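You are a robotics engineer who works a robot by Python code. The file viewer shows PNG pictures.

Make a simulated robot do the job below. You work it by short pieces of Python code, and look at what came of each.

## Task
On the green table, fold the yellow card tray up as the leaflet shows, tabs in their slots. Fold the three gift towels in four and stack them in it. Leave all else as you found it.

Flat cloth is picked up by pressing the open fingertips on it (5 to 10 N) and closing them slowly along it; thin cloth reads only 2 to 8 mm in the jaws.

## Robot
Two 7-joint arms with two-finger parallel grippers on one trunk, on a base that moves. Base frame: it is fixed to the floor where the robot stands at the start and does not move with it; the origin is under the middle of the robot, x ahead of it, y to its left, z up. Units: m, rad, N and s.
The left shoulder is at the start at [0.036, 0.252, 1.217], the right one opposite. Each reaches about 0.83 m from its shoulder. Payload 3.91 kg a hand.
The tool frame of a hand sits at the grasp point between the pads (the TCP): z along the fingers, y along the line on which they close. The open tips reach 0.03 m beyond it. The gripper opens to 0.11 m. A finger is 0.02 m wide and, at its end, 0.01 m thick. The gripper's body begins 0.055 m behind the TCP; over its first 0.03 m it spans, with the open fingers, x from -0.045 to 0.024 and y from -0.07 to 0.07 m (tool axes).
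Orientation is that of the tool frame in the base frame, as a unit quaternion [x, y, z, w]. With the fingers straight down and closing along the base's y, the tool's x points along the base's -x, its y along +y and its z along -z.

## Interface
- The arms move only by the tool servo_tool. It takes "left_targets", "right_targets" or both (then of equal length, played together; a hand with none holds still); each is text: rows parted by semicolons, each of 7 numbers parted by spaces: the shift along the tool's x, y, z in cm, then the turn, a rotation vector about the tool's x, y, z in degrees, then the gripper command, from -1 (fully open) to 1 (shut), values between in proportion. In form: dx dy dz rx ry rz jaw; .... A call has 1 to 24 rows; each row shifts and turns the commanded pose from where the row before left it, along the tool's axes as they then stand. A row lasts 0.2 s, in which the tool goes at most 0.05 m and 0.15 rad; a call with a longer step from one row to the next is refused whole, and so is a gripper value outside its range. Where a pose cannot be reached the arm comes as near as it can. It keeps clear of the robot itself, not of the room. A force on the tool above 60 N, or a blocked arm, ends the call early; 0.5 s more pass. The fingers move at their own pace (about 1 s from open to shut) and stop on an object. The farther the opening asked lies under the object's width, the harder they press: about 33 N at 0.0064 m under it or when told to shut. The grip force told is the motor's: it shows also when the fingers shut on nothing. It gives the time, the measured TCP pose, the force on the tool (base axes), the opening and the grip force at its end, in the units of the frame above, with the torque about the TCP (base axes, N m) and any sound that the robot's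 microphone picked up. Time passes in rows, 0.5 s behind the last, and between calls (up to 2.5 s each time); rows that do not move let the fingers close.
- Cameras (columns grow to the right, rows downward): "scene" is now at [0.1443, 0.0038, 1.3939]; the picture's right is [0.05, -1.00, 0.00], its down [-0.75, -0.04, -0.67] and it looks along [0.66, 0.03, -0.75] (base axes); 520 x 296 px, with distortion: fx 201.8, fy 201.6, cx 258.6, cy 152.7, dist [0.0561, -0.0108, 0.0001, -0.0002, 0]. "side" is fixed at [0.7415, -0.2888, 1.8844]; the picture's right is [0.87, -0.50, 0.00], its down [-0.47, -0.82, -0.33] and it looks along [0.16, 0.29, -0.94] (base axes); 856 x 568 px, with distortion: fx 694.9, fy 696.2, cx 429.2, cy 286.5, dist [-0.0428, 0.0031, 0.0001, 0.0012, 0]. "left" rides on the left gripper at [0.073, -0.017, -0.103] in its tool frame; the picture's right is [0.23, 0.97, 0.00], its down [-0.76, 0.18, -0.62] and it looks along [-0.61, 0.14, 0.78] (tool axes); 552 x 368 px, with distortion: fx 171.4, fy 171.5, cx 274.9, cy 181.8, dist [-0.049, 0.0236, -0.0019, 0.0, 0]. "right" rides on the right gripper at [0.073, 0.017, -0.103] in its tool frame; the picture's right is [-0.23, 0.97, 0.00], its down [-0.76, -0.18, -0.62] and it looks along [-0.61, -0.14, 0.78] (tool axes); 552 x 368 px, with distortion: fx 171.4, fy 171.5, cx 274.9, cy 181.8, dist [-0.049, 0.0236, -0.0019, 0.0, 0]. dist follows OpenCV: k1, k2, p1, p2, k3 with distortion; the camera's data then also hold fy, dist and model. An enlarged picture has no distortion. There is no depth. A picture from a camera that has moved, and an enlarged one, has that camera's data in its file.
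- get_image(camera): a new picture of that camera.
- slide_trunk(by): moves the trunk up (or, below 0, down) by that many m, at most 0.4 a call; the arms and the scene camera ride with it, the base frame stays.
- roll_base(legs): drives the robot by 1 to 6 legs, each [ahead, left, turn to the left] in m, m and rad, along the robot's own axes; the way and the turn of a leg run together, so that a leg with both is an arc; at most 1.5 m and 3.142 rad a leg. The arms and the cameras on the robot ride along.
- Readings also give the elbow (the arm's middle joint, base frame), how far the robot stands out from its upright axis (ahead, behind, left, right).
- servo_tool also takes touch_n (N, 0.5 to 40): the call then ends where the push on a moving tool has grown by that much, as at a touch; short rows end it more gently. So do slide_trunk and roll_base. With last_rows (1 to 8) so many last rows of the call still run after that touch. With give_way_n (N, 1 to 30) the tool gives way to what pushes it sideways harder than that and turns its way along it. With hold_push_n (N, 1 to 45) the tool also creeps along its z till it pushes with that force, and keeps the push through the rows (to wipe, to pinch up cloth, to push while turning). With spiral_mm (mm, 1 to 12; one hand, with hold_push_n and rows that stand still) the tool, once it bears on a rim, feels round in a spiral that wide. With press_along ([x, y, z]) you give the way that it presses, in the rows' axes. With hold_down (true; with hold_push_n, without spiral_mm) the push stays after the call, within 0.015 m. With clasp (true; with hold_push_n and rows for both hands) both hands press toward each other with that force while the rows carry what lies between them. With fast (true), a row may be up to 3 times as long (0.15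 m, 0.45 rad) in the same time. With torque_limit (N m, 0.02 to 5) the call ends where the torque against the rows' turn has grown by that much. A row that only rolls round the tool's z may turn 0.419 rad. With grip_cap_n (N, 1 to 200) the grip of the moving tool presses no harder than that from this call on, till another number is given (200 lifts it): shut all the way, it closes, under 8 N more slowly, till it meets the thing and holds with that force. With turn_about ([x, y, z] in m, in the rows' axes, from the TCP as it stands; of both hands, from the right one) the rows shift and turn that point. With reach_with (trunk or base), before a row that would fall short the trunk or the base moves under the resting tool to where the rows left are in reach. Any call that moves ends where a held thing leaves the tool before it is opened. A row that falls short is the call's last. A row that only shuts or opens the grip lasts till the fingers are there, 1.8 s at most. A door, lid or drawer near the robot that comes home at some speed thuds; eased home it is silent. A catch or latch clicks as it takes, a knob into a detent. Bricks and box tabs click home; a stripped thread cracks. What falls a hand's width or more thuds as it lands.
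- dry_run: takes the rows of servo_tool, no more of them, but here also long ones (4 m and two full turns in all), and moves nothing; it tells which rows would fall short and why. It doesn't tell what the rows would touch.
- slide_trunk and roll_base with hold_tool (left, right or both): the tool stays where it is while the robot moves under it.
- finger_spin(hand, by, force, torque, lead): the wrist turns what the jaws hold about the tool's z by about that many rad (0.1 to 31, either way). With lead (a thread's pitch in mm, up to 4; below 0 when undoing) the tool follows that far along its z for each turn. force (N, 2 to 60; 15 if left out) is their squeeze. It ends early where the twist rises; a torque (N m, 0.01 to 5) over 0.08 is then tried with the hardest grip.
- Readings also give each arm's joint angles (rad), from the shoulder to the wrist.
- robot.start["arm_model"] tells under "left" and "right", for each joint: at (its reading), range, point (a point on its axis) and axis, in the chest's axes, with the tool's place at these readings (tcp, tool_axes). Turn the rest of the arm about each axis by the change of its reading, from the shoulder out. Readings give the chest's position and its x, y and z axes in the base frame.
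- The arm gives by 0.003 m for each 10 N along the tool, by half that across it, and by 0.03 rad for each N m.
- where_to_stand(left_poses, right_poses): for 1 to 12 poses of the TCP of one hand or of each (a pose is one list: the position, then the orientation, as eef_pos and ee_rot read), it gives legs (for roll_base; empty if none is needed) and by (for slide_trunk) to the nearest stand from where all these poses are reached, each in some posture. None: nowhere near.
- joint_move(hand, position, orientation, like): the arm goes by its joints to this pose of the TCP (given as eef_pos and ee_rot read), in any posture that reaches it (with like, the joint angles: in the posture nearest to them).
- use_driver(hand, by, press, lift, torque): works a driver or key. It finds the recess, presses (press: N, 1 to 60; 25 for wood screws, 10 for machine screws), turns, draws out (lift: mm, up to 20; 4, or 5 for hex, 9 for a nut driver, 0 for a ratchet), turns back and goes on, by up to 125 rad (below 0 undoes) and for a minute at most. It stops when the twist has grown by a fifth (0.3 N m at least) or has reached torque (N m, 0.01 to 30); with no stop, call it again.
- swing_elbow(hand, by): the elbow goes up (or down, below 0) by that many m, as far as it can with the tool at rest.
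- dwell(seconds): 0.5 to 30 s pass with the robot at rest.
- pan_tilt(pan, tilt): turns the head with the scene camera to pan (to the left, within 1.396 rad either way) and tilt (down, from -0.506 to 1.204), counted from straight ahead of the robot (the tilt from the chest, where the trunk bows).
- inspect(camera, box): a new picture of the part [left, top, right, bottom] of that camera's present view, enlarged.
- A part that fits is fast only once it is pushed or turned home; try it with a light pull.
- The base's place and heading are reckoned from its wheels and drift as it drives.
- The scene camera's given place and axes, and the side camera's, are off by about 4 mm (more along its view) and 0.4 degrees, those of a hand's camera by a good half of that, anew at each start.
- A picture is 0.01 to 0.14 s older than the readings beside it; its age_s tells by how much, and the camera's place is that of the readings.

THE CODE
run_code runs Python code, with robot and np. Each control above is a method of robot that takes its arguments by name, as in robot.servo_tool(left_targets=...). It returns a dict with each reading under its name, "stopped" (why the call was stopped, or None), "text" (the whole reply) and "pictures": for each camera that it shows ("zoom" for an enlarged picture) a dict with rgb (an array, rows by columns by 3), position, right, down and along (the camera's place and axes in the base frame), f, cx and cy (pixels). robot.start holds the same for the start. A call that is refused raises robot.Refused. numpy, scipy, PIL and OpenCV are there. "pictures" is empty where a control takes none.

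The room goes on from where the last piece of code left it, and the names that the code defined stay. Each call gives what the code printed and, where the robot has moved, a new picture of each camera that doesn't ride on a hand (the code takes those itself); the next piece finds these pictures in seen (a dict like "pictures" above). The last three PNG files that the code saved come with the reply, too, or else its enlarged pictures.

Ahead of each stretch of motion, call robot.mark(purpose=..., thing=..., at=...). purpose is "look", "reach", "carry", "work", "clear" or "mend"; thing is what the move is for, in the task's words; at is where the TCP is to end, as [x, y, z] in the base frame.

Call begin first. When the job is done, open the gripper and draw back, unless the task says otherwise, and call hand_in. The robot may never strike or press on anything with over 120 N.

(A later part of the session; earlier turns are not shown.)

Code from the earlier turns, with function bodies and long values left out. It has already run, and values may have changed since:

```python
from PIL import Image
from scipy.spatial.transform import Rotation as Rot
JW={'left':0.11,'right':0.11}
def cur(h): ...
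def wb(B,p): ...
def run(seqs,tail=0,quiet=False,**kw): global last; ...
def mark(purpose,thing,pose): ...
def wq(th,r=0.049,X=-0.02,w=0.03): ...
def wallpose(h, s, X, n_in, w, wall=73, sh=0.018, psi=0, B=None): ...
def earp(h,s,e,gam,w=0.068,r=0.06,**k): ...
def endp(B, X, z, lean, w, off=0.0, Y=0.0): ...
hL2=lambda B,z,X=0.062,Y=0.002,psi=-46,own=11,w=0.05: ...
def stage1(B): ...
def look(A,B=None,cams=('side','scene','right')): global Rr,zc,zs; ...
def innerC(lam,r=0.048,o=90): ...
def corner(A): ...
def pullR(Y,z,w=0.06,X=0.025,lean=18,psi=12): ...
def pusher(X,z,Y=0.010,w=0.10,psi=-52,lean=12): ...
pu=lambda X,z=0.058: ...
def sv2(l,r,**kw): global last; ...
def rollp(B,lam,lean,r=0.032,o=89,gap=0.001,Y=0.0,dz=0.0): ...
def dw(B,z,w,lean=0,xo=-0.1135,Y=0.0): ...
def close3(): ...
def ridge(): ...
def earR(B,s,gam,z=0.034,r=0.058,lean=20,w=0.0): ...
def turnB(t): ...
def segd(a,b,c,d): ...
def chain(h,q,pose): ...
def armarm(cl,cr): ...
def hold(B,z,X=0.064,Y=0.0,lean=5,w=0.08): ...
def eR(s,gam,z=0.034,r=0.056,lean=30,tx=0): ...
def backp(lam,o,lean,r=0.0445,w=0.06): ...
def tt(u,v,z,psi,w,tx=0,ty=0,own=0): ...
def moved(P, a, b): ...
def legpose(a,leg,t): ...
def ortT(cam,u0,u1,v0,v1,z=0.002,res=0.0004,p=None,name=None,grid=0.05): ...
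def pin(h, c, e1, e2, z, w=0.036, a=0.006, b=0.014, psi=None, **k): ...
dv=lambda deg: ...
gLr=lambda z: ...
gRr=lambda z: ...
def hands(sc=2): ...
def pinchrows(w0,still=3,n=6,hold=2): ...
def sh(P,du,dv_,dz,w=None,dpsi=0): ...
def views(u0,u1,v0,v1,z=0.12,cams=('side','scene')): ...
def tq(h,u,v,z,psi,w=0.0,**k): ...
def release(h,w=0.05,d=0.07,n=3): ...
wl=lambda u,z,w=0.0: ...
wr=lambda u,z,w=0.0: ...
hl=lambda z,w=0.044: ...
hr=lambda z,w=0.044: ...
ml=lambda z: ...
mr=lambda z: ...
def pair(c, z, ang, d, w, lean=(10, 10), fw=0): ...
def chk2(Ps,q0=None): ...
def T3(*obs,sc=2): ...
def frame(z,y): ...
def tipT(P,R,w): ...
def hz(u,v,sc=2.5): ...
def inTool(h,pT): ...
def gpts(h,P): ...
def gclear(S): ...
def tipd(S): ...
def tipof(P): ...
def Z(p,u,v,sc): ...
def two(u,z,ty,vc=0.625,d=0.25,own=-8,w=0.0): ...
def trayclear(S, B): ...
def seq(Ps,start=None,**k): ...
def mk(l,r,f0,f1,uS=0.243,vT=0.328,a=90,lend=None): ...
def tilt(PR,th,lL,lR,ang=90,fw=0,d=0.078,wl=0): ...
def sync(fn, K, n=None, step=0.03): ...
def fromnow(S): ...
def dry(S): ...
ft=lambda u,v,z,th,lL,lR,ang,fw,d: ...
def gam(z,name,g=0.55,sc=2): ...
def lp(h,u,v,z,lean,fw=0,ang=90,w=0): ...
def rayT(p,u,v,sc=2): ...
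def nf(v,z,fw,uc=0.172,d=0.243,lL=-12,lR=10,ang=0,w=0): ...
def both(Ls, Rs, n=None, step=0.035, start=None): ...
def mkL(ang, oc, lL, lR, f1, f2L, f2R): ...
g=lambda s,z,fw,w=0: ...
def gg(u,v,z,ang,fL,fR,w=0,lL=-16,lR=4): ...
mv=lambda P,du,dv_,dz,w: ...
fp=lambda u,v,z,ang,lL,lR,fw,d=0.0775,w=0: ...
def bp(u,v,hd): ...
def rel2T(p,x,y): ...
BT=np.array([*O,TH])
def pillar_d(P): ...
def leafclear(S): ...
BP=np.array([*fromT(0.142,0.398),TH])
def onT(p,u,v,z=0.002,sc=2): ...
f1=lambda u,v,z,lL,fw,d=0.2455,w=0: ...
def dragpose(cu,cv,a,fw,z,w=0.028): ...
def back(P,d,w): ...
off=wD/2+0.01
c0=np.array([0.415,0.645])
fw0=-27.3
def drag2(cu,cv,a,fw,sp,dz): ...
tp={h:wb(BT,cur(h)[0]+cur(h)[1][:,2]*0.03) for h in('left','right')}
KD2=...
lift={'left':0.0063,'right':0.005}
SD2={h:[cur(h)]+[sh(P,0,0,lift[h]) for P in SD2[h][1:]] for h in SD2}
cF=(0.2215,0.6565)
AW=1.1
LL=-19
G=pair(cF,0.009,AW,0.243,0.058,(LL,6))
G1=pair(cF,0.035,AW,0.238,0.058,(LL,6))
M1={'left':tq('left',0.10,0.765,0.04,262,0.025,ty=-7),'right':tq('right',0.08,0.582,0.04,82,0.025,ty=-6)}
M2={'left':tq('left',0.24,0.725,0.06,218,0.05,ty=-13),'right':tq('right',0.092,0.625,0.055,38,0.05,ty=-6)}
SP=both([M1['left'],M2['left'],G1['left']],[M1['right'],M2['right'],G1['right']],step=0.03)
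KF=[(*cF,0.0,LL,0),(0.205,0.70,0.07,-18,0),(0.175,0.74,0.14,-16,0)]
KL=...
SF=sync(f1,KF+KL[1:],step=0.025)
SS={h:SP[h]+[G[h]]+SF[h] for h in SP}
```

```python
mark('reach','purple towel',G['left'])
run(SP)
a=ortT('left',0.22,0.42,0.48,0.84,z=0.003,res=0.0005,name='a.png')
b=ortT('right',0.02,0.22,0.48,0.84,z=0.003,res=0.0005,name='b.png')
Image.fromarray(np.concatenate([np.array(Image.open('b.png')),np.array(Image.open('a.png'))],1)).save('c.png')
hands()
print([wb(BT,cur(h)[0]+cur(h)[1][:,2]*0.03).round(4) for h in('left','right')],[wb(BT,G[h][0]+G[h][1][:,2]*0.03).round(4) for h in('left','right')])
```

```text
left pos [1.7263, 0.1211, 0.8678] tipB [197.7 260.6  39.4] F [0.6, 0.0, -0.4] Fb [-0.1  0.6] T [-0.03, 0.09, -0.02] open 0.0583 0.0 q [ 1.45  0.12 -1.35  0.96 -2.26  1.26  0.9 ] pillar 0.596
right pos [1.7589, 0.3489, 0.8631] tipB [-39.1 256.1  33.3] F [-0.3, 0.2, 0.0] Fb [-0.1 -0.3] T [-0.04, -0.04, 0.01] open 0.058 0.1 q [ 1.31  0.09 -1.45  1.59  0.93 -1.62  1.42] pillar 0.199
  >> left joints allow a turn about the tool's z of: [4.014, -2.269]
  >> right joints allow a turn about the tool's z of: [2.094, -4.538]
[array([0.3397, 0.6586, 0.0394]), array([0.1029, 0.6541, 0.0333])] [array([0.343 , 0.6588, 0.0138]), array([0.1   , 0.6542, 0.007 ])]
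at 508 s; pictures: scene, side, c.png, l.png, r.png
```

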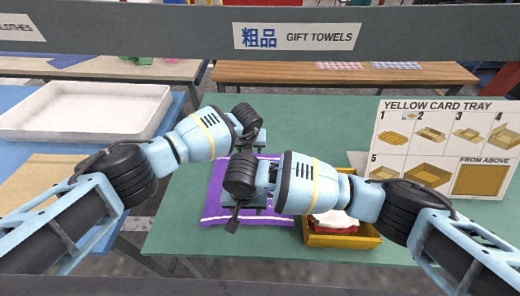

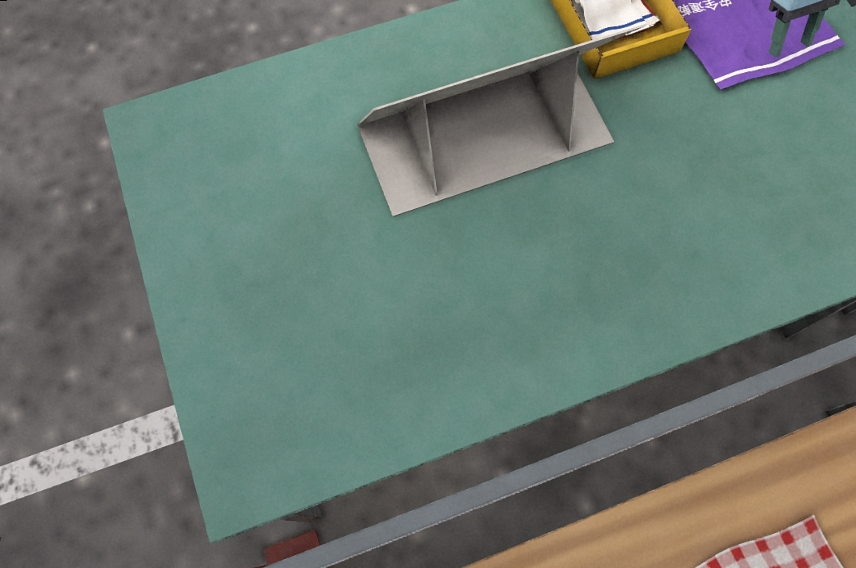

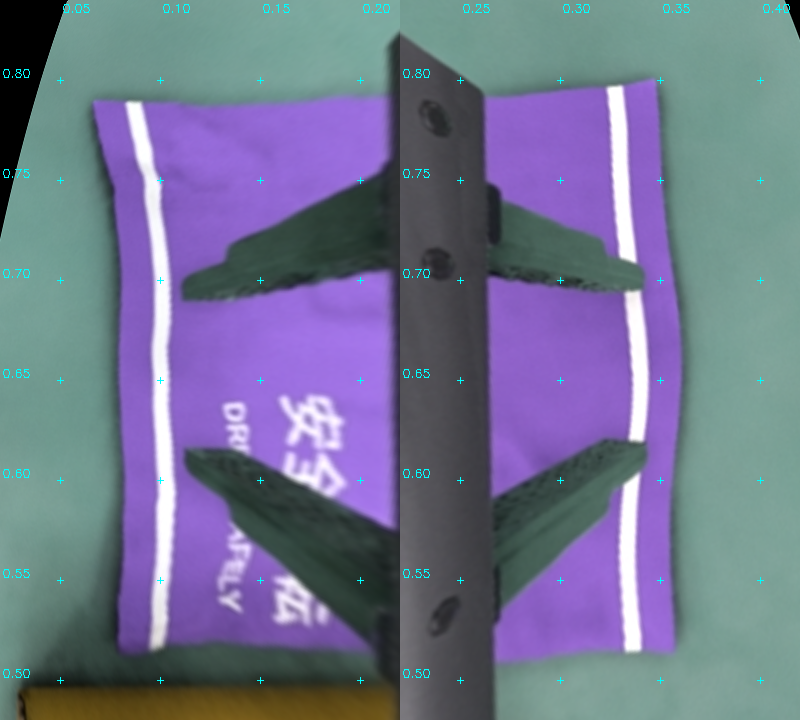

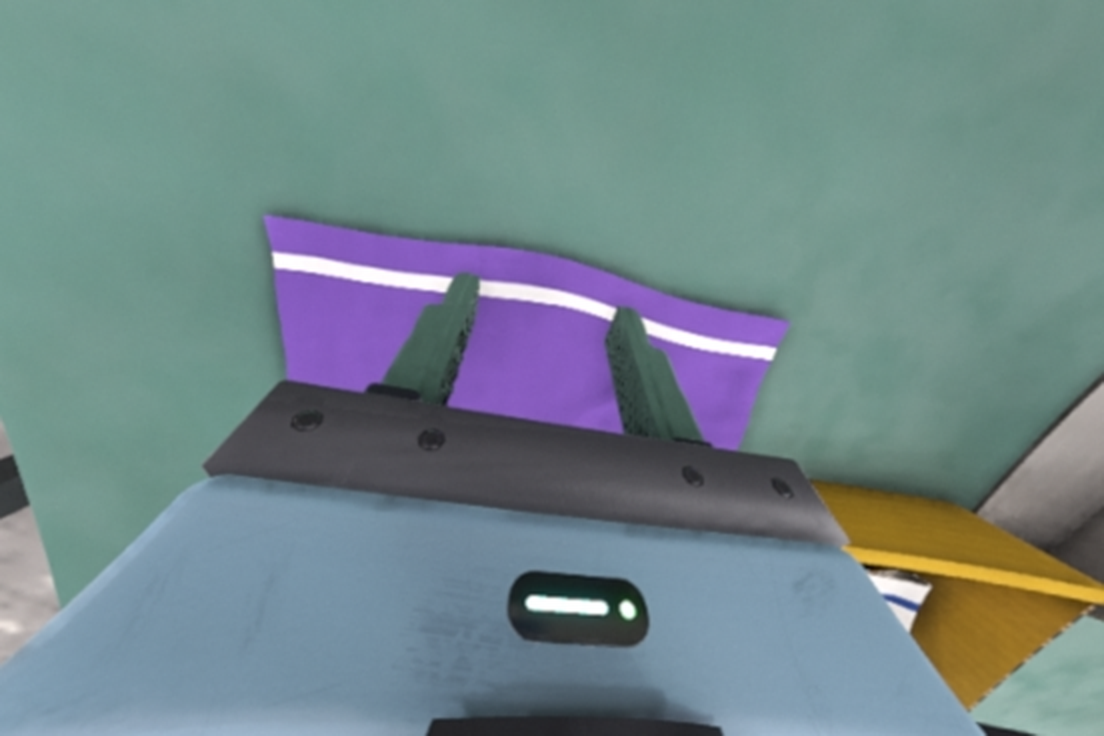

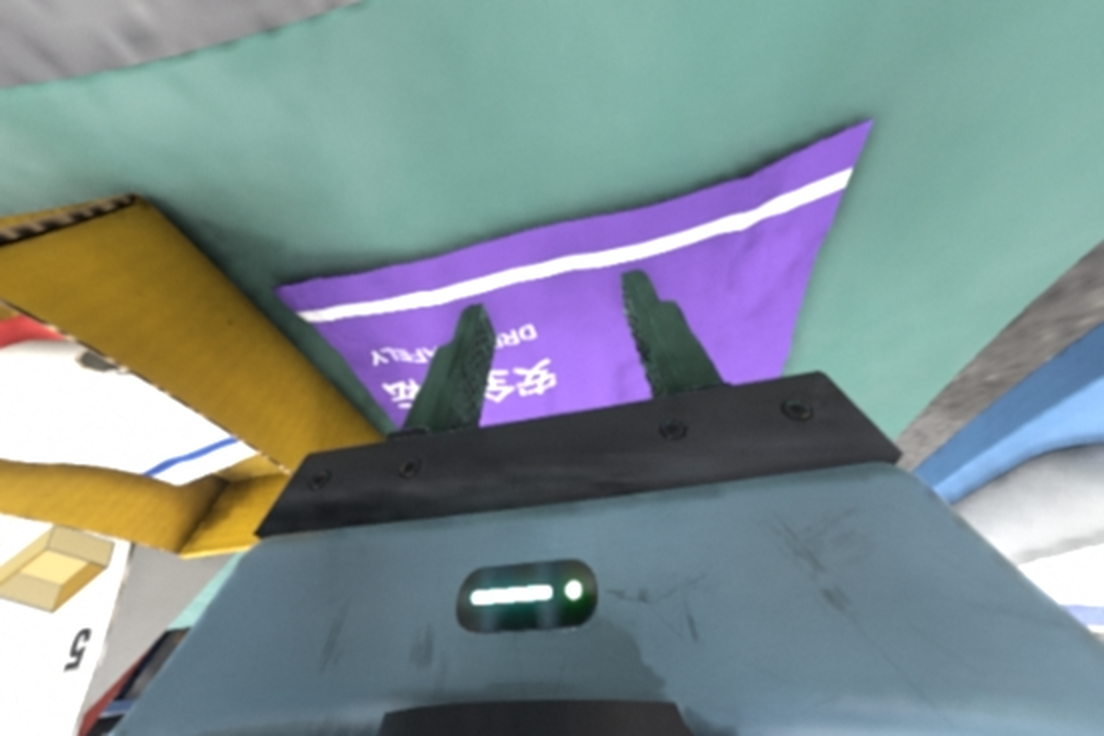

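```python
cF=(0.2185,0.6565);AW=0.25
G=pair(cF,0.009,AW,0.239,0.058,(LL,6))
run(both([G['left']],[G['right']],n=2),quiet=True)
mark('work','purple towel',G['left'])
rows=pinchrows(0.058,5,8,3);sv2(rows,rows,hold_push_n=7);JW['left']=JW['right']=0
hands()
tp={h:wb(BT,cur(h)[0]+cur(h)[1][:,2]*0.03) for h in('left','right')};print(tp)
```

```text
left pos [1.7237, 0.1193, 0.833] tipB [199.9 258.2   4.6] F [0.9, 2.3, 5.3] Fb [-2.4  0.5] T [0.05, 0.03, -0.01] open 0.003 6.9 q [ 1.42  0.06 -1.36  0.84 -2.27  1.17  0.85] pillar 0.582
right pos [1.762, 0.351, 0.8282] tipB [-41.4 258.7  -1.6] F [-0.8, -0.5, 6.1] Fb [ 0.6 -0.7] T [-0.02, 0.02, 0.01] open 0.0034 4.6 q [ 1.28  0.07 -1.5   1.53  0.88 -1.55  1.43] pillar 0.207
  >> left_mean force: [0.62, 1.89, 6.16]
  >> right_mean force: [-0.45, -0.72, 6.56]
  >> left joints allow a turn about the tool's z of: [3.84, -2.443]
  >> right joints allow a turn about the tool's z of: [2.094, -4.712]
{'left': array([0.3419, 0.6562, 0.0046]), 'right': array([ 0.1006,  0.6567, -0.0016])}
at 519 s; pictures: scene, side, l.png, r.png
```

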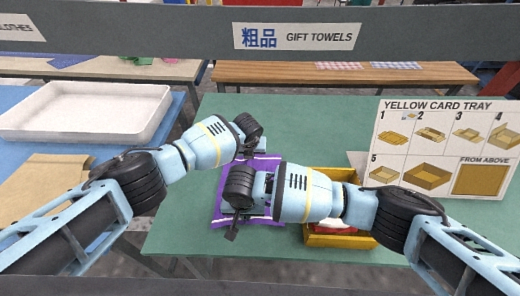

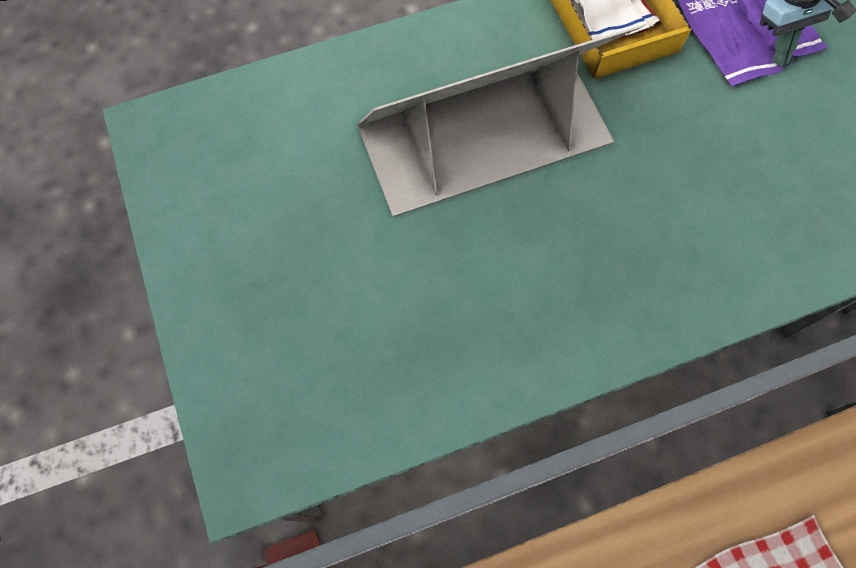

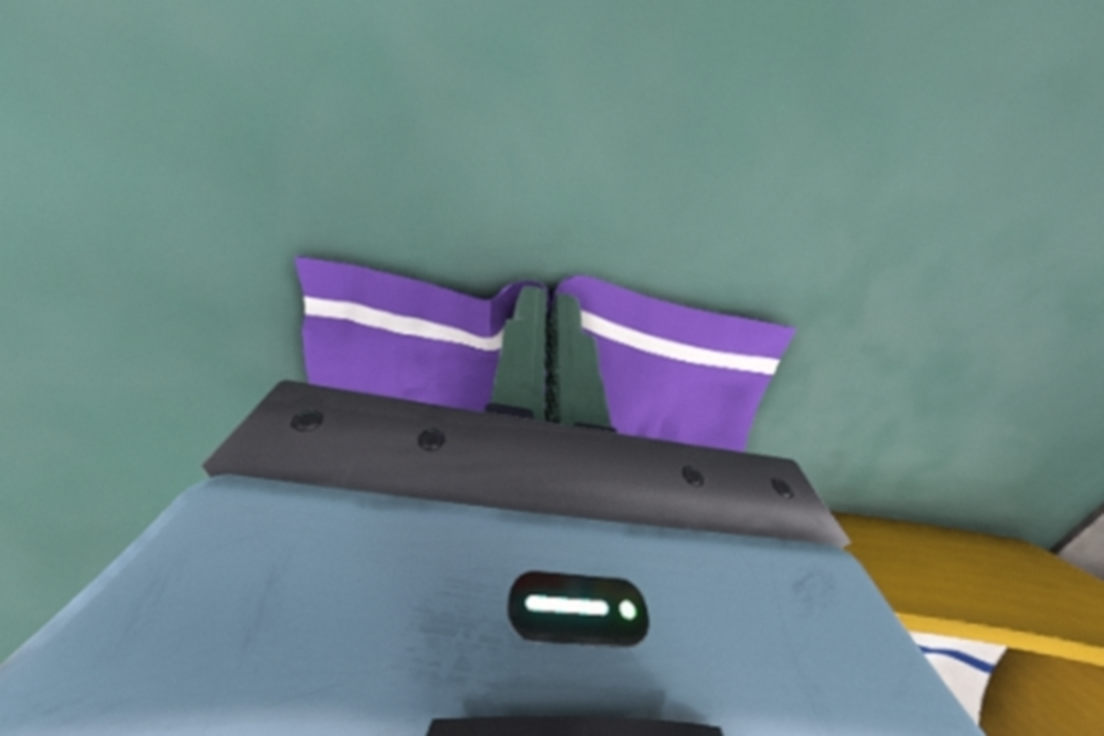

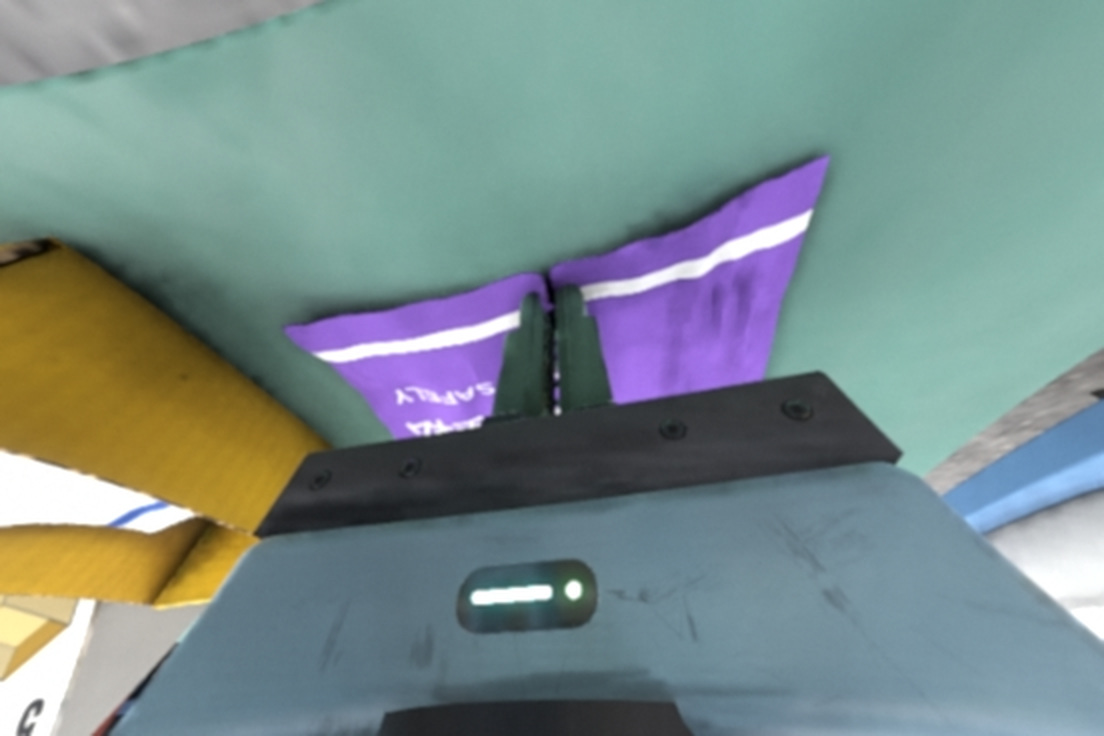

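```python
pl_=robot.get_image(camera='left')['pictures']['left'];pr_=robot.get_image(camera='right')['pictures']['right']
print(onT(pl_,304,305),onT(pl_,777,368),onT(pr_,318,357),onT(pr_,812,215))
cu,cv=(tp['left'][:2]+tp['right'][:2])/2;dP=tp['left'][0]-tp['right'][0];AW=0.0;print(cu,cv,dP)
KF=[(cu,cv,0.0,LL,0,dP),(cu-0.002,cv+0.004,0.025,LL,0,dP),(0.205,0.69,0.08,-18,0,dP),(0.175,0.74,0.143,-16,0,dP)]
SF=fromnow(sync(f1,KF,step=0.022));print(len(SF['left']))
mark('work','purple towel',SF['left'][-1])
run({h:[SF[h][0]]+SF[h] for h in SF})
hands()
zs=robot.inspect(camera='scene',box=[170,120,310,250])['pictures']['zoom'];gam(zs,'a.png',0.8,2)
```

```text
[0.3212 0.7606 0.002 ] [0.3355 0.5367 0.002 ] [0.0989 0.5427 0.002 ] [0.081  0.7575 0.002 ]
0.2212714468697317 0.6564229042484044 0.24130797904104317
9
left pos [1.814, 0.1496, 0.9728] tipB [154.1 342.4 144. ] F [0.6, 0.6, -0.5] Fb [-0.7  0.5] T [-0.04, 0.08, -0.01] open 0.0029 6.7 q [ 1.54  0.45 -1.26  1.45 -2.11  1.53  0.94] pillar 0.706
right pos [1.8516, 0.3832, 0.9677] tipB [-87.8 341.9 137.9] F [-0.4, 0.0, -0.5] Fb [ 0.1 -0.4] T [-0.08, -0.03, 0.03] open 0.003 4.1 q [ 1.53 -0.17 -1.45  1.57  1.14 -1.75  1.67] pillar 0.228
  >> left joints allow a turn about the tool's z of: [4.014, -2.443]
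  >> right joints allow a turn about the tool's z of: [1.396, -4.712]
at 522 s; pictures: scene, side, l.png, r.png, a.png
```

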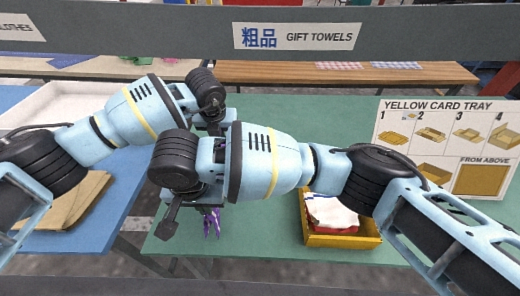

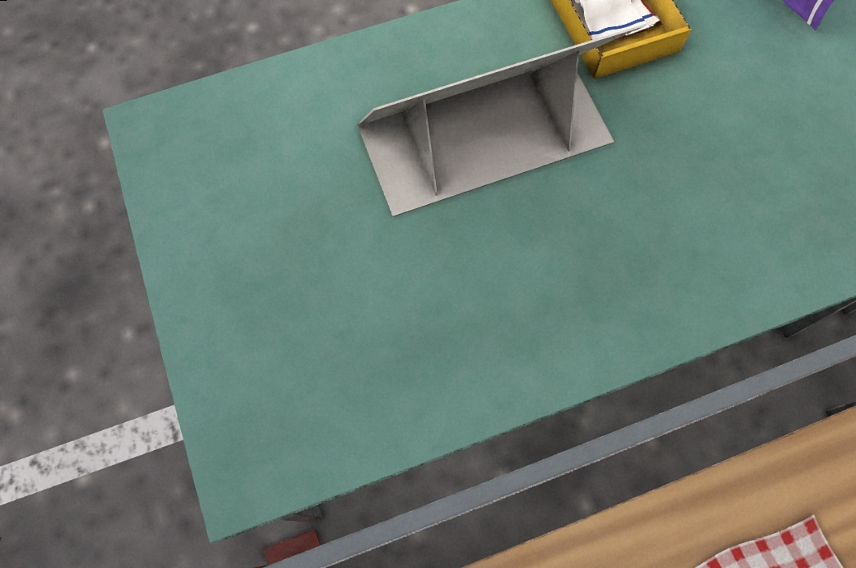

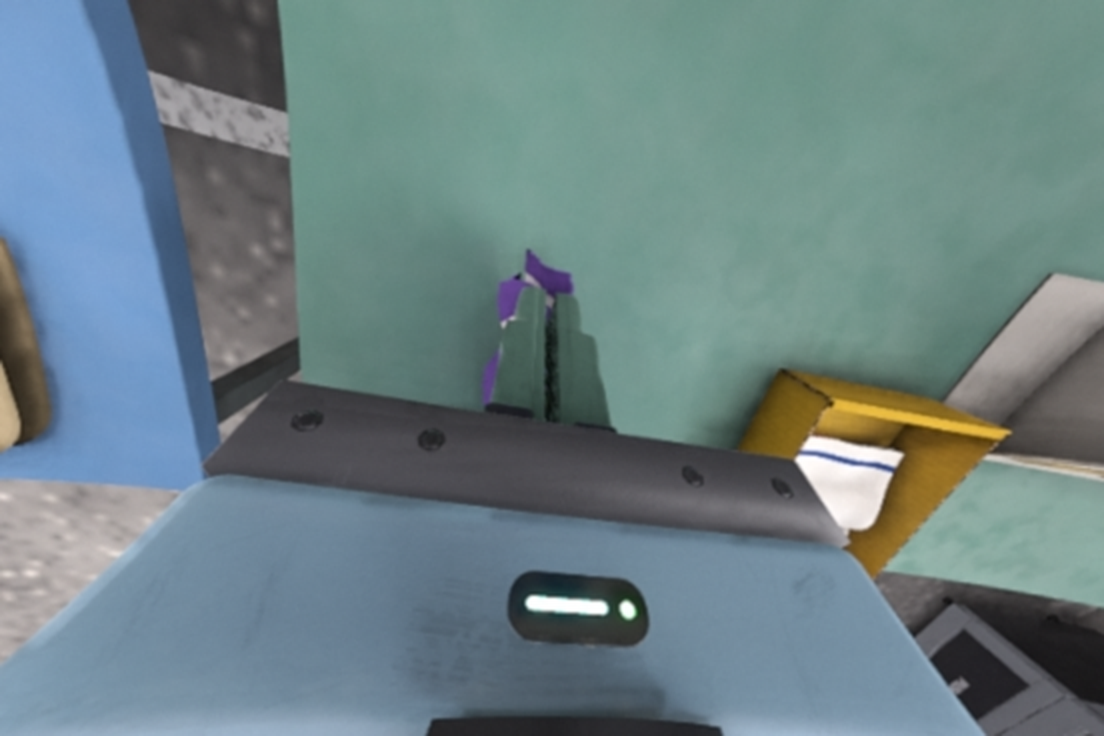

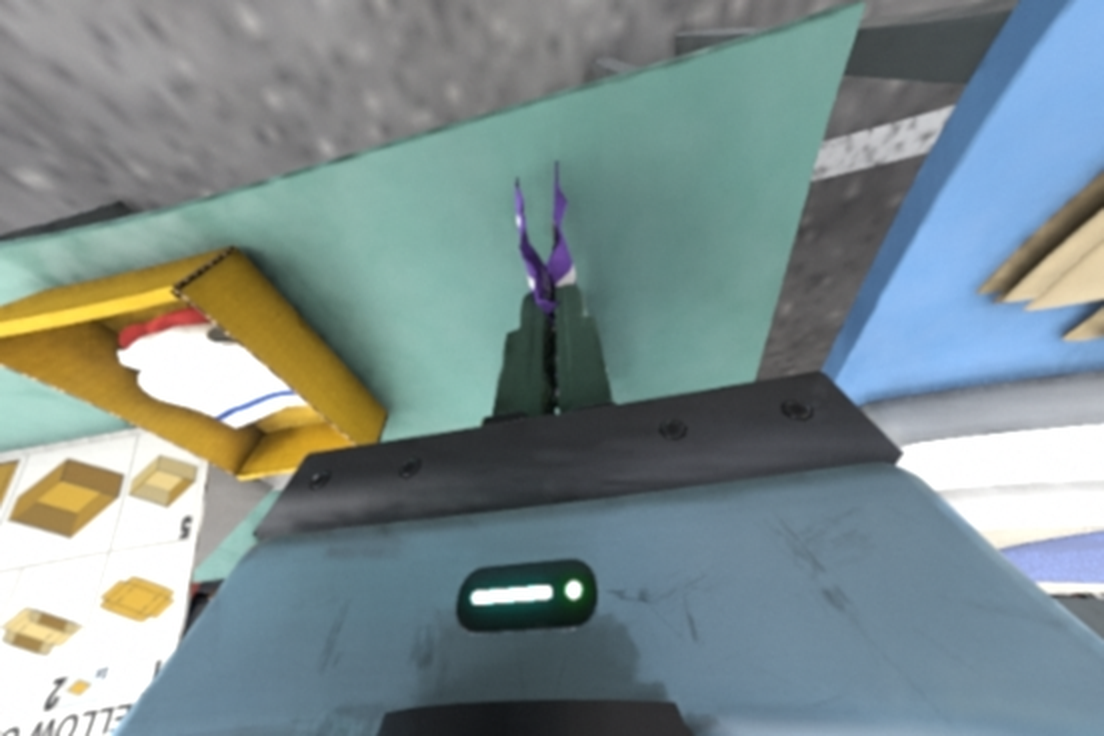

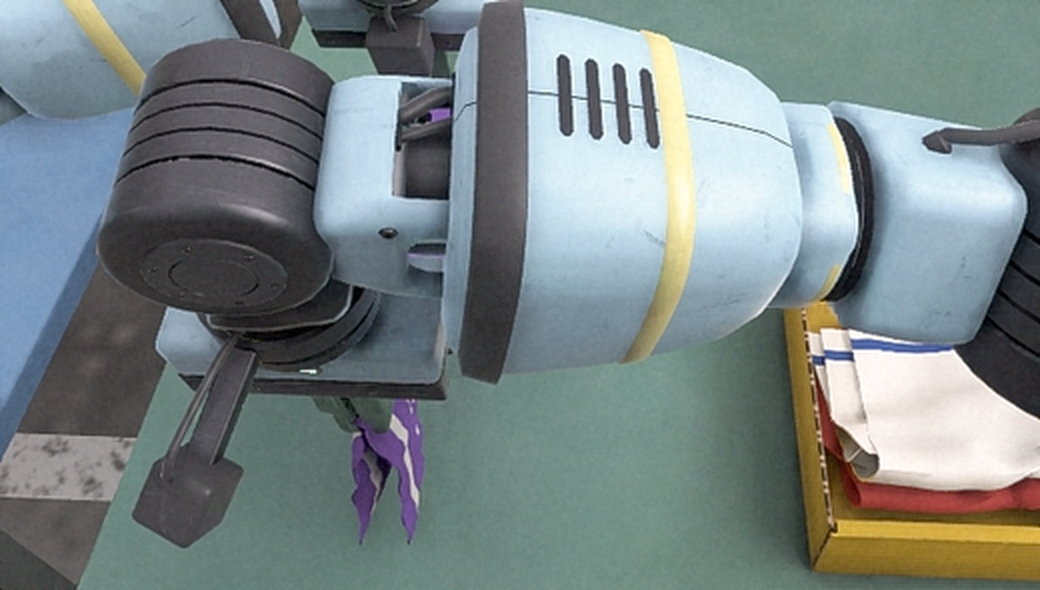

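```python
KL=[(0.175,0.74,0.143,-16,0,dP),(0.173,0.718,0.125,-16,1,dP),(0.171,0.686,0.104,-17,4,dP),(0.17,0.648,0.068,-17,8,dP),(0.17,0.616,0.036,-17,11,dP),(0.17,0.598,0.018,-17,14,dP)]
SL=fromnow(sync(f1,KL,step=0.016));print(len(SL['left']));ok=dry(SL);trayclear(SL,BP)
if ok:
    mark('work','purple towel',SL['left'][-1])
    run(SL)
    hands()
    zd=robot.inspect(camera='side',box=[656,0,856,130])['pictures']['zoom'];gam(zd,'a.png',0.8,1)
```

```text
14
every row is in reach
tray clearance 0.025 ('right', 13, array([-0.092,  0.111,  0.082]))
left pos [1.6671, 0.1805, 0.8492] tipB [147.6 199.4  21.4] F [0.3, 0.0, -0.3] Fb [-0.   0.3] T [0.02, 0.03, 0.01] open 0.0029 6.5 q [ 1.46 -0.14 -1.49  0.81 -2.34  1.43  0.99] pillar 0.520
right pos [1.7049, 0.4117, 0.8452] tipB [-92.4 199.7  16.2] F [0.2, 0.2, 0.3] Fb [-0.2  0.2] T [-0.05, 0.06, 0.01] open 0.003 3.7 q [ 1.27  0.43 -1.54  1.98  0.89 -1.34  1.55] pillar 0.215
  >> left joints allow a turn about the tool's z of: [4.014, -2.094]
  >> right joints allow a turn about the tool's z of: [2.269, -5.411]
at 527 s; pictures: scene, side, l.png, r.png, a.png
```

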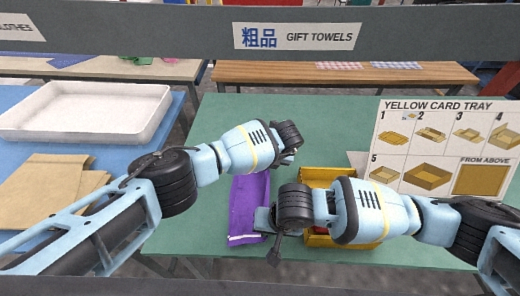

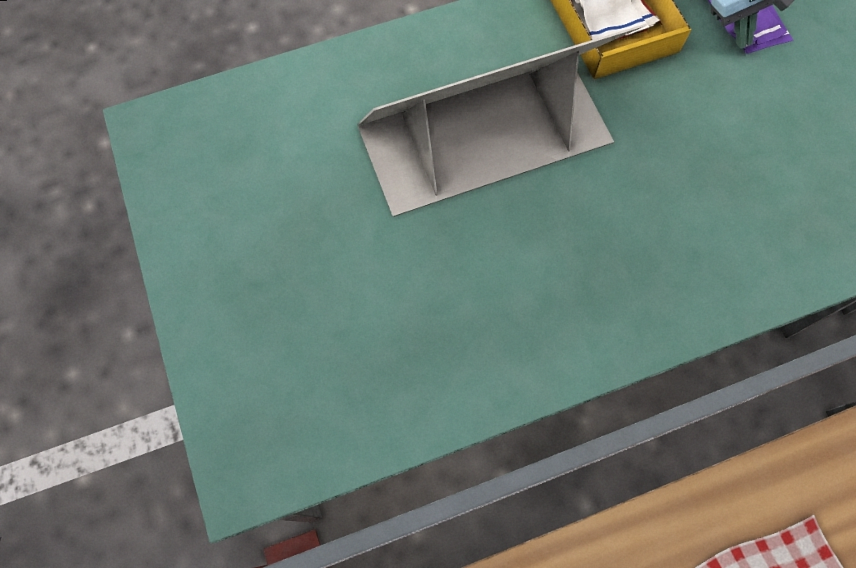

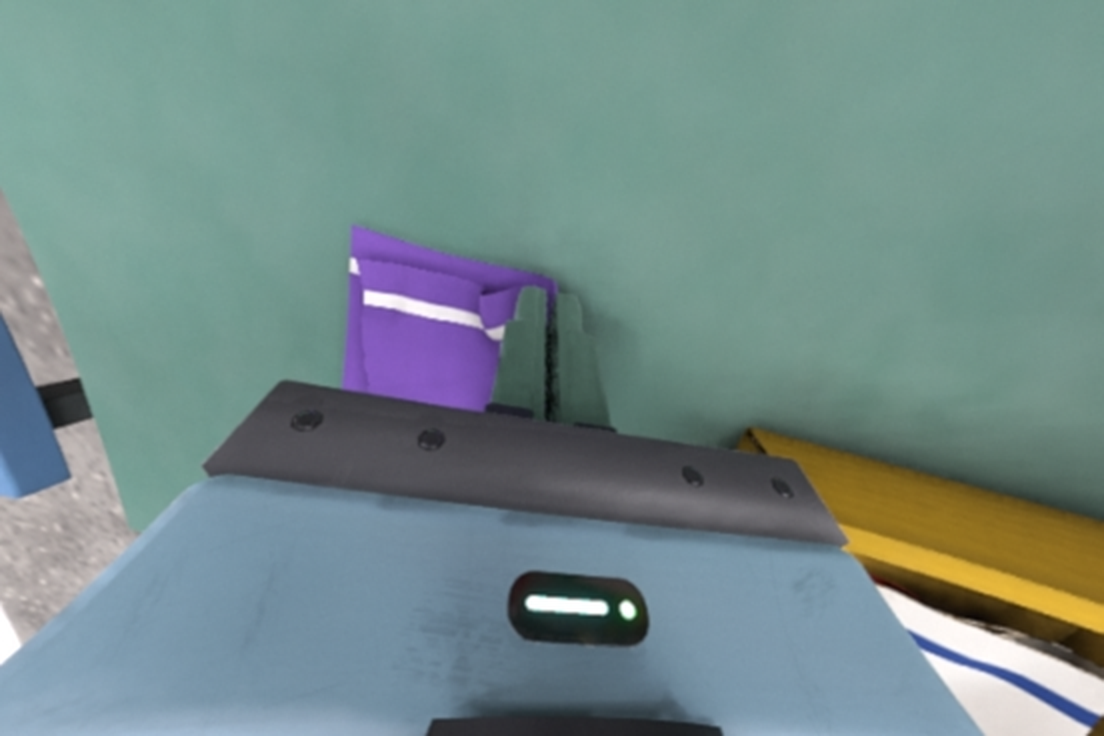

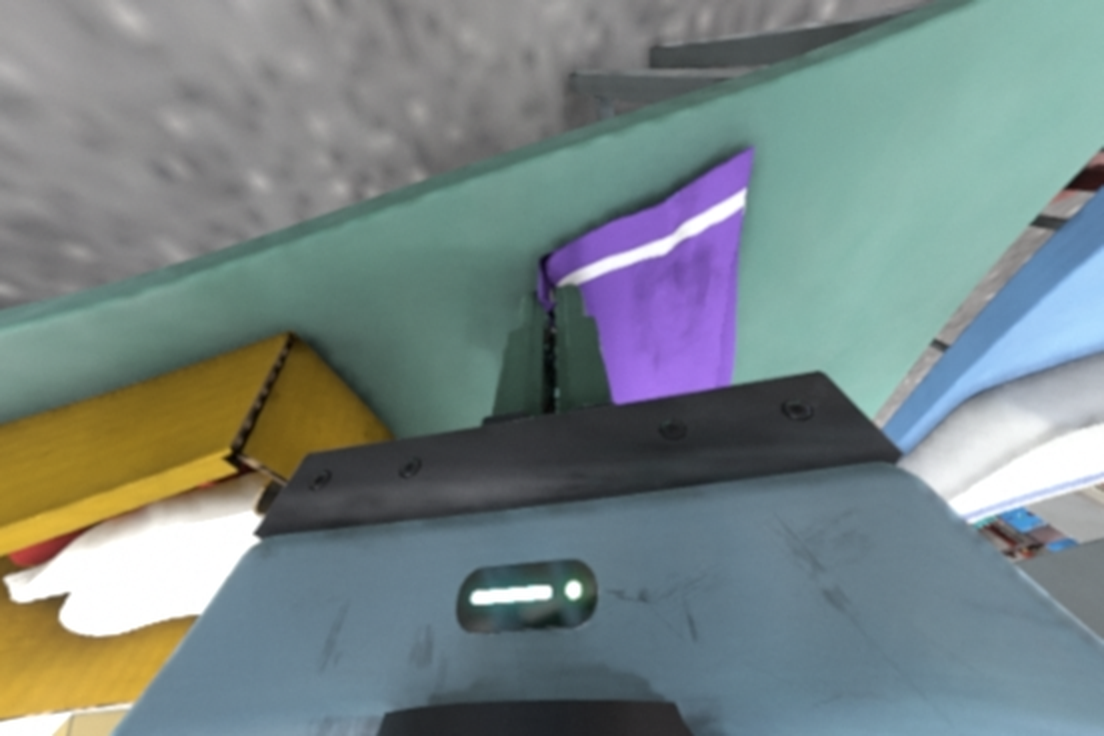

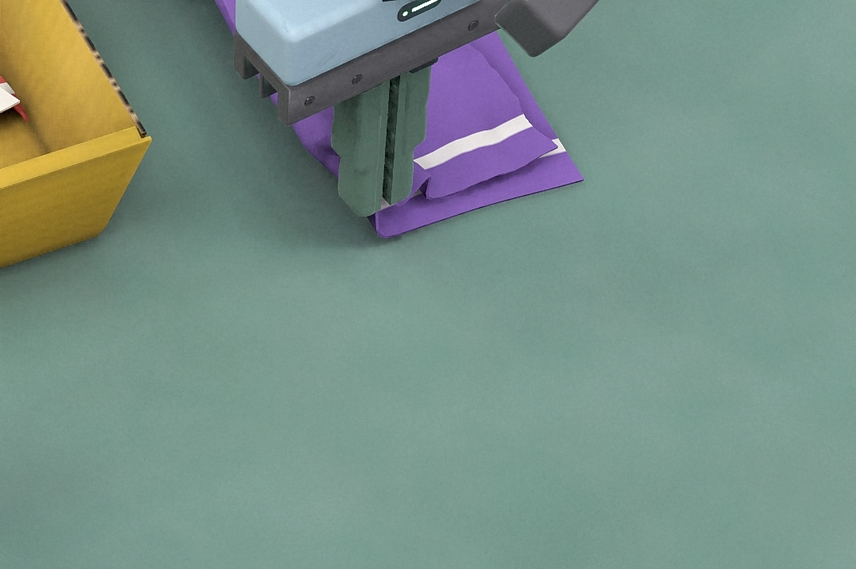

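```python
OP={h:(cur(h)[0],cur(h)[1],0.04) for h in('left','right')}
B1={h:back(OP[h],0.042,0.04) for h in OP}
LK={'left':tq('left',0.235,0.715,0.092,226,0.062,tx=-6),'right':tq('right',0.078,0.582,0.098,42,0.062,tx=5,own=4)}
SR=both([B1['left'],LK['left']],[B1['right'],LK['right']],step=0.028,start=OP)
cS=(0.168,0.642)
M={'left':tq('left',cS[0]+0.02,cS[1]+0.078,0.075,256,0.07,own=10),'right':tq('right',cS[0]-0.035,cS[1]-0.058,0.075,74,0.07,own=9)}
G1=pair(cS,0.042,90,0.102,0.076,(14,11));G=pair(cS,0.012,90,0.088,0.076,(14,11))
SN=both([M['left'],G1['left'],G['left']],[M['right'],G1['right'],G['right']],step=0.025,start=LK)
SS={h:SR[h]+SN[h][1:] for h in SR}
print(len(SR['left']),len(SN['left']));ok=dry(SS);gclear(SS);trayclear(SS,BP);leafclear(SS)
q=chk2([{h:SS[h][i] for h in SS} for i in list(range(0,len(SS['left']),2))+[-1]])
```

```text
15 14
every row is in reach
hand-hand min 0.037 at 27; lowest body 0.070
tray clearance 0.024 ('left', 0, array([0.079, 0.115, 0.07 ]))
leaflet clearance 0.199
err 0.0000 0.0000 ext 0.612 0.401 armarm 0.155 pillar 0.208 [ 1.46 -0.14 -1.49  0.81 -2.34  1.43  0.99] [ 1.27  0.43 -1.54  1.98  0.89 -1.34  1.56]
err 0.0001 0.0000 ext 0.596 0.375 armarm 0.157 pillar 0.202 [ 1.5  -0.1  -1.46  0.96 -2.31  1.55  1.07] [ 1.33  0.46 -1.5   2.08  0.97 -1.41  1.57]
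err 0.0000 0.0000 ext 0.592 0.373 armarm 0.164 pillar 0.197 [ 1.5  -0.08 -1.39  0.99 -2.27  1.59  1.17] [ 1.38  0.46 -1.5   2.09  1.03 -1.43  1.46]
err 0.0000 0.0000 ext 0.585 0.373 armarm 0.174 pillar 0.193 [ 1.49 -0.03 -1.33  1.04 -2.23  1.63  1.28] [ 1.42  0.46 -1.51  2.09  1.07 -1.44  1.34]
err 0.0000 0.0000 ext 0.574 0.376 armarm 0.188 pillar 0.189 [ 1.47  0.04 -1.27  1.12 -2.19  1.66  1.39] [ 1.45  0.45 -1.52  2.08  1.11 -1.45  1.23]
err 0.0000 0.0000 ext 0.560 0.382 armarm 0.204 pillar 0.185 [ 1.44  0.14 -1.2   1.21 -2.15  1.68  1.5 ] [ 1.48  0.44 -1.53  2.06  1.15 -1.45  1.1 ]
err 0.0000 0.0000 ext 0.543 0.392 armarm 0.211 pillar 0.181 [ 1.39  0.25 -1.13  1.32 -2.1   1.69  1.59] [ 1.51  0.43 -1.54  2.02  1.18 -1.45  0.97]
err 0.0000 0.0000 ext 0.526 0.405 armarm 0.226 pillar 0.177 [ 1.33  0.38 -1.05  1.42 -2.05  1.68  1.67] [ 1.54  0.41 -1.55  1.97  1.21 -1.45  0.82]
err 0.0000 0.0000 ext 0.515 0.415 armarm 0.216 pillar 0.175 [ 1.3   0.4  -1.02  1.47 -2.04  1.7   1.82] [ 1.56  0.41 -1.56  1.93  1.22 -1.42  0.64]
err 0.0000 0.0000 ext 0.506 0.428 armarm 0.204 pillar 0.172 [ 1.26  0.42 -0.99  1.52 -2.04  1.71  1.96] [ 1.57  0.4  -1.57  1.87  1.24 -1.39  0.46]
err 0.0000 0.0000 ext 0.497 0.443 armarm 0.191 pillar 0.168 [ 1.22  0.44 -0.97  1.56 -2.04  1.71  2.11] [ 1.57  0.39 -1.59  1.81  1.25 -1.36  0.27]
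err 0.0000 0.0000 ext 0.489 0.461 armarm 0.178 pillar 0.163 [ 1.18  0.45 -0.95  1.6  -2.05  1.71  2.25] [ 1.57  0.37 -1.6   1.73  1.27 -1.32  0.07]
err 0.0000 0.0000 ext 0.477 0.487 armarm 0.159 pillar 0.157 [ 1.12  0.45 -0.93  1.66 -2.08  1.67  2.4 ] [ 1.56  0.34 -1.61  1.61  1.31 -1.28 -0.17]
err 0.0000 0.0000 ext 0.477 0.508 armarm 0.143 pillar 0.153 [ 1.06  0.43 -0.93  1.66 -2.14  1.61  2.5 ] [ 1.54  0.31 -1.62  1.51  1.33 -1.23 -0.36]
err 0.0000 0.0000 ext 0.487 0.519 armarm 0.131 pillar 0.154 [ 1.03  0.41 -0.96  1.61 -2.17  1.55  2.48] [ 1.5   0.28 -1.64  1.45  1.31 -1.19 -0.38]
at 527 s; pictures: scene, side
```

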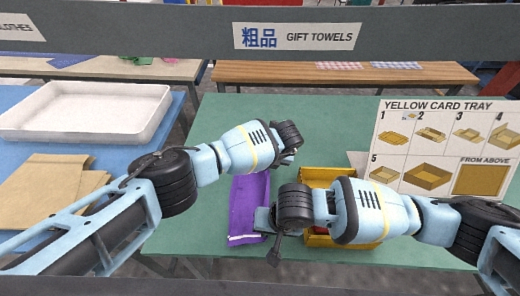

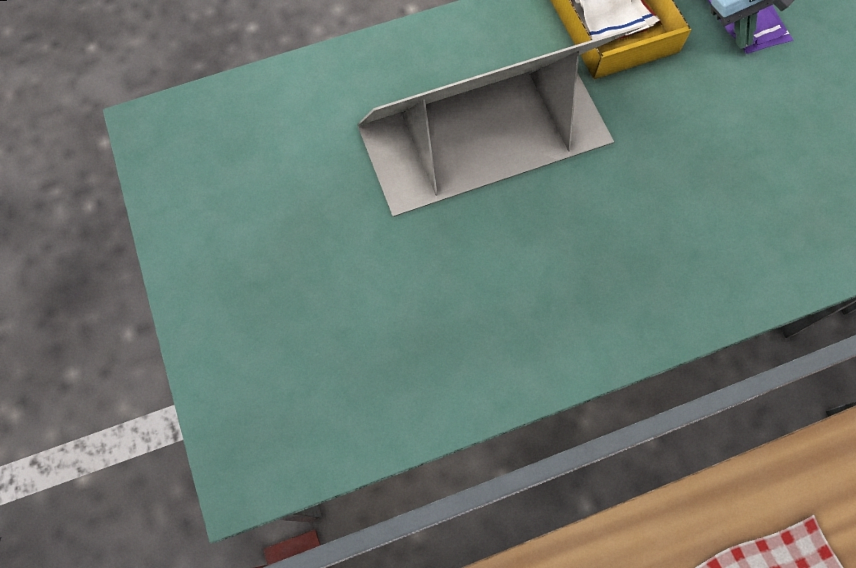

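```python
mark('clear','purple towel',LK['left'])
run({h:[cur(h),OP[h],OP[h]]+SR[h][1:] for h in SR})
a=ortT('left',-0.02,0.36,0.52,0.78,z=0.004,res=0.0005,name='a.png')
b=ortT('right',-0.02,0.36,0.52,0.78,z=0.004,res=0.0005,name='b.png')
c=ortT('scene',-0.02,0.36,0.52,0.78,z=0.004,res=0.0005,name='c.png')
```

```text
left pos [1.7998, 0.2057, 0.9233] tipB [ 92.8 316.3  93.5] F [0.2, -0.3, -0.2] Fb [0.3 0.2] T [0.04, 0.04, 0.0] open 0.0629 0.0 q [ 1.34  0.38 -1.06  1.42 -2.04  1.68  1.68] pillar 0.689
right pos [1.6873, 0.3843, 0.9245] tipB [-64.  183.6  94.8] F [0.1, 0.2, 0.1] Fb [-0.2  0.1] T [-0.02, 0.03, 0.02] open 0.063 0.1 q [ 1.55  0.4  -1.56  1.97  1.21 -1.45  0.83] pillar 0.184
  >> left joints allow a turn about the tool's z of: [4.712, -1.571]
  >> right joints allow a turn about the tool's z of: [2.443, -3.84]
at 531 s; pictures: scene, side, a.png, b.png, c.png
```

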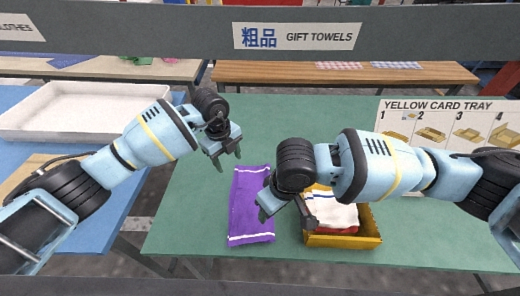

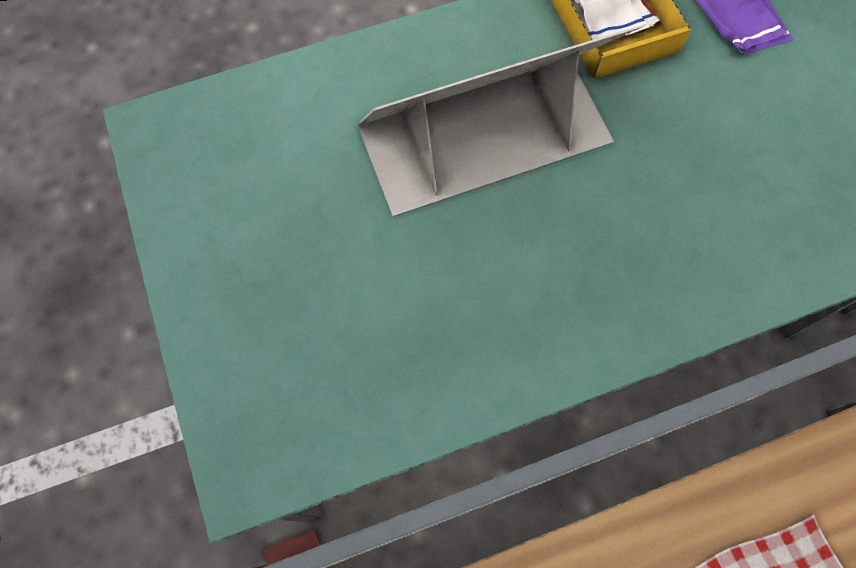

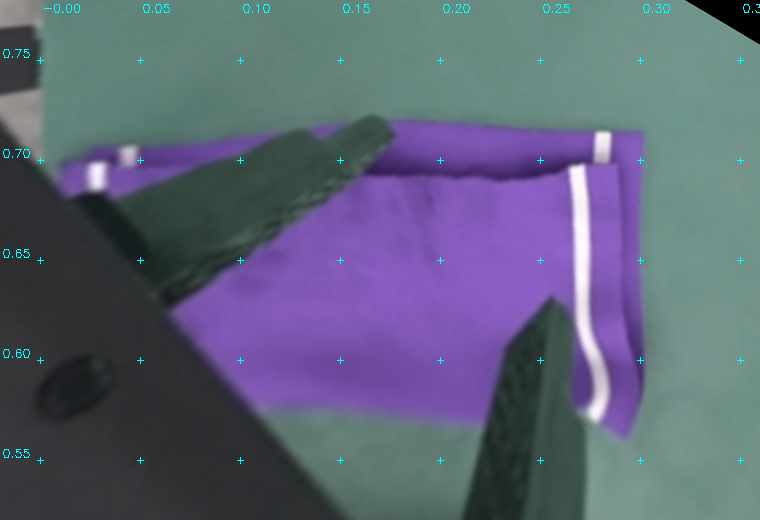

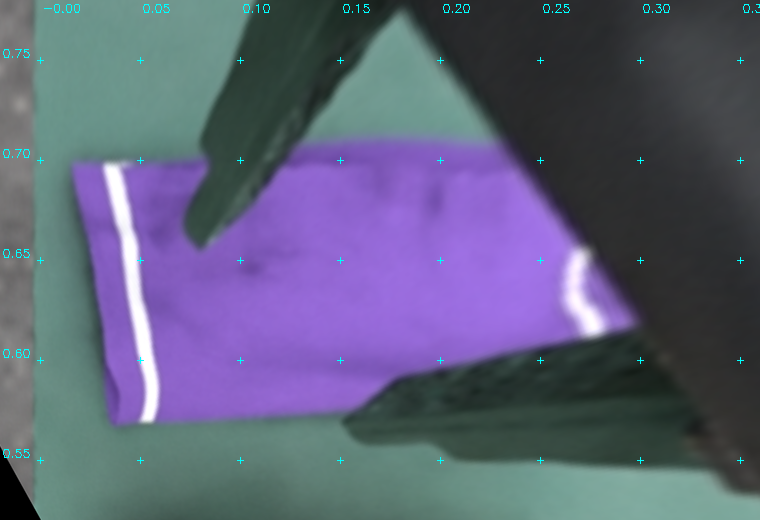

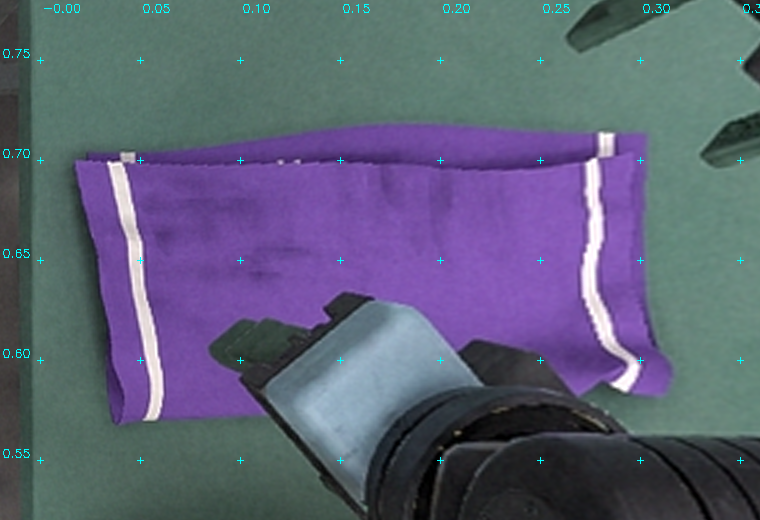

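```python
cS=(0.164,0.6365);AS=92
M={'left':tq('left',cS[0]+0.02,cS[1]+0.07,0.072,258,0.07,own=10),'right':tq('right',cS[0]-0.035,cS[1]-0.053,0.072,76,0.07,own=9)}
G1=pair(cS,0.042,AS,0.102,0.076,(14,11));G=pair(cS,0.012,AS,0.088,0.076,(14,11))
SN=both([M['left'],G1['left'],G['left']],[M['right'],G1['right'],G['right']],step=0.025)
ok=dry(SN);gclear(SN);trayclear(SN,BP)
if ok:
    mark('reach','purple towel',G['left'])
    run(SN)
    for h,n in(('left','l.png'),('right','r.png')): gam(robot.get_image(camera=h)['pictures'][h],n,0.8,2)
```

```text
every row is in reach
hand-hand min 0.037 at 13; lowest body 0.090
tray clearance 0.041 ('right', 13, array([0.033, 0.079, 0.109]))
left pos [1.7821, 0.2819, 0.8454] tipB [ 20.3 282.3  16.3] F [0.3, -0.5, 0.0] Fb [0.4 0.4] T [0.05, 0.04, -0.01] open 0.076 0.0 q [ 1.02  0.4  -0.95  1.63 -2.18  1.56  2.52] pillar 0.717
right pos [1.683, 0.2947, 0.8408] tipB [ 23.6 195.5  11.4] F [0.4, 0.2, 0.4] Fb [-0.3  0.4] T [-0.02, 0.07, 0.01] open 0.075 0.1 q [ 1.5   0.3  -1.64  1.47  1.31 -1.19 -0.42] pillar 0.176
  >> left joints allow a turn about the tool's z of: [5.76, -0.873]
  >> right joints allow a turn about the tool's z of: [4.014, -2.618]
at 534 s; pictures: scene, side, l.png, r.png
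```

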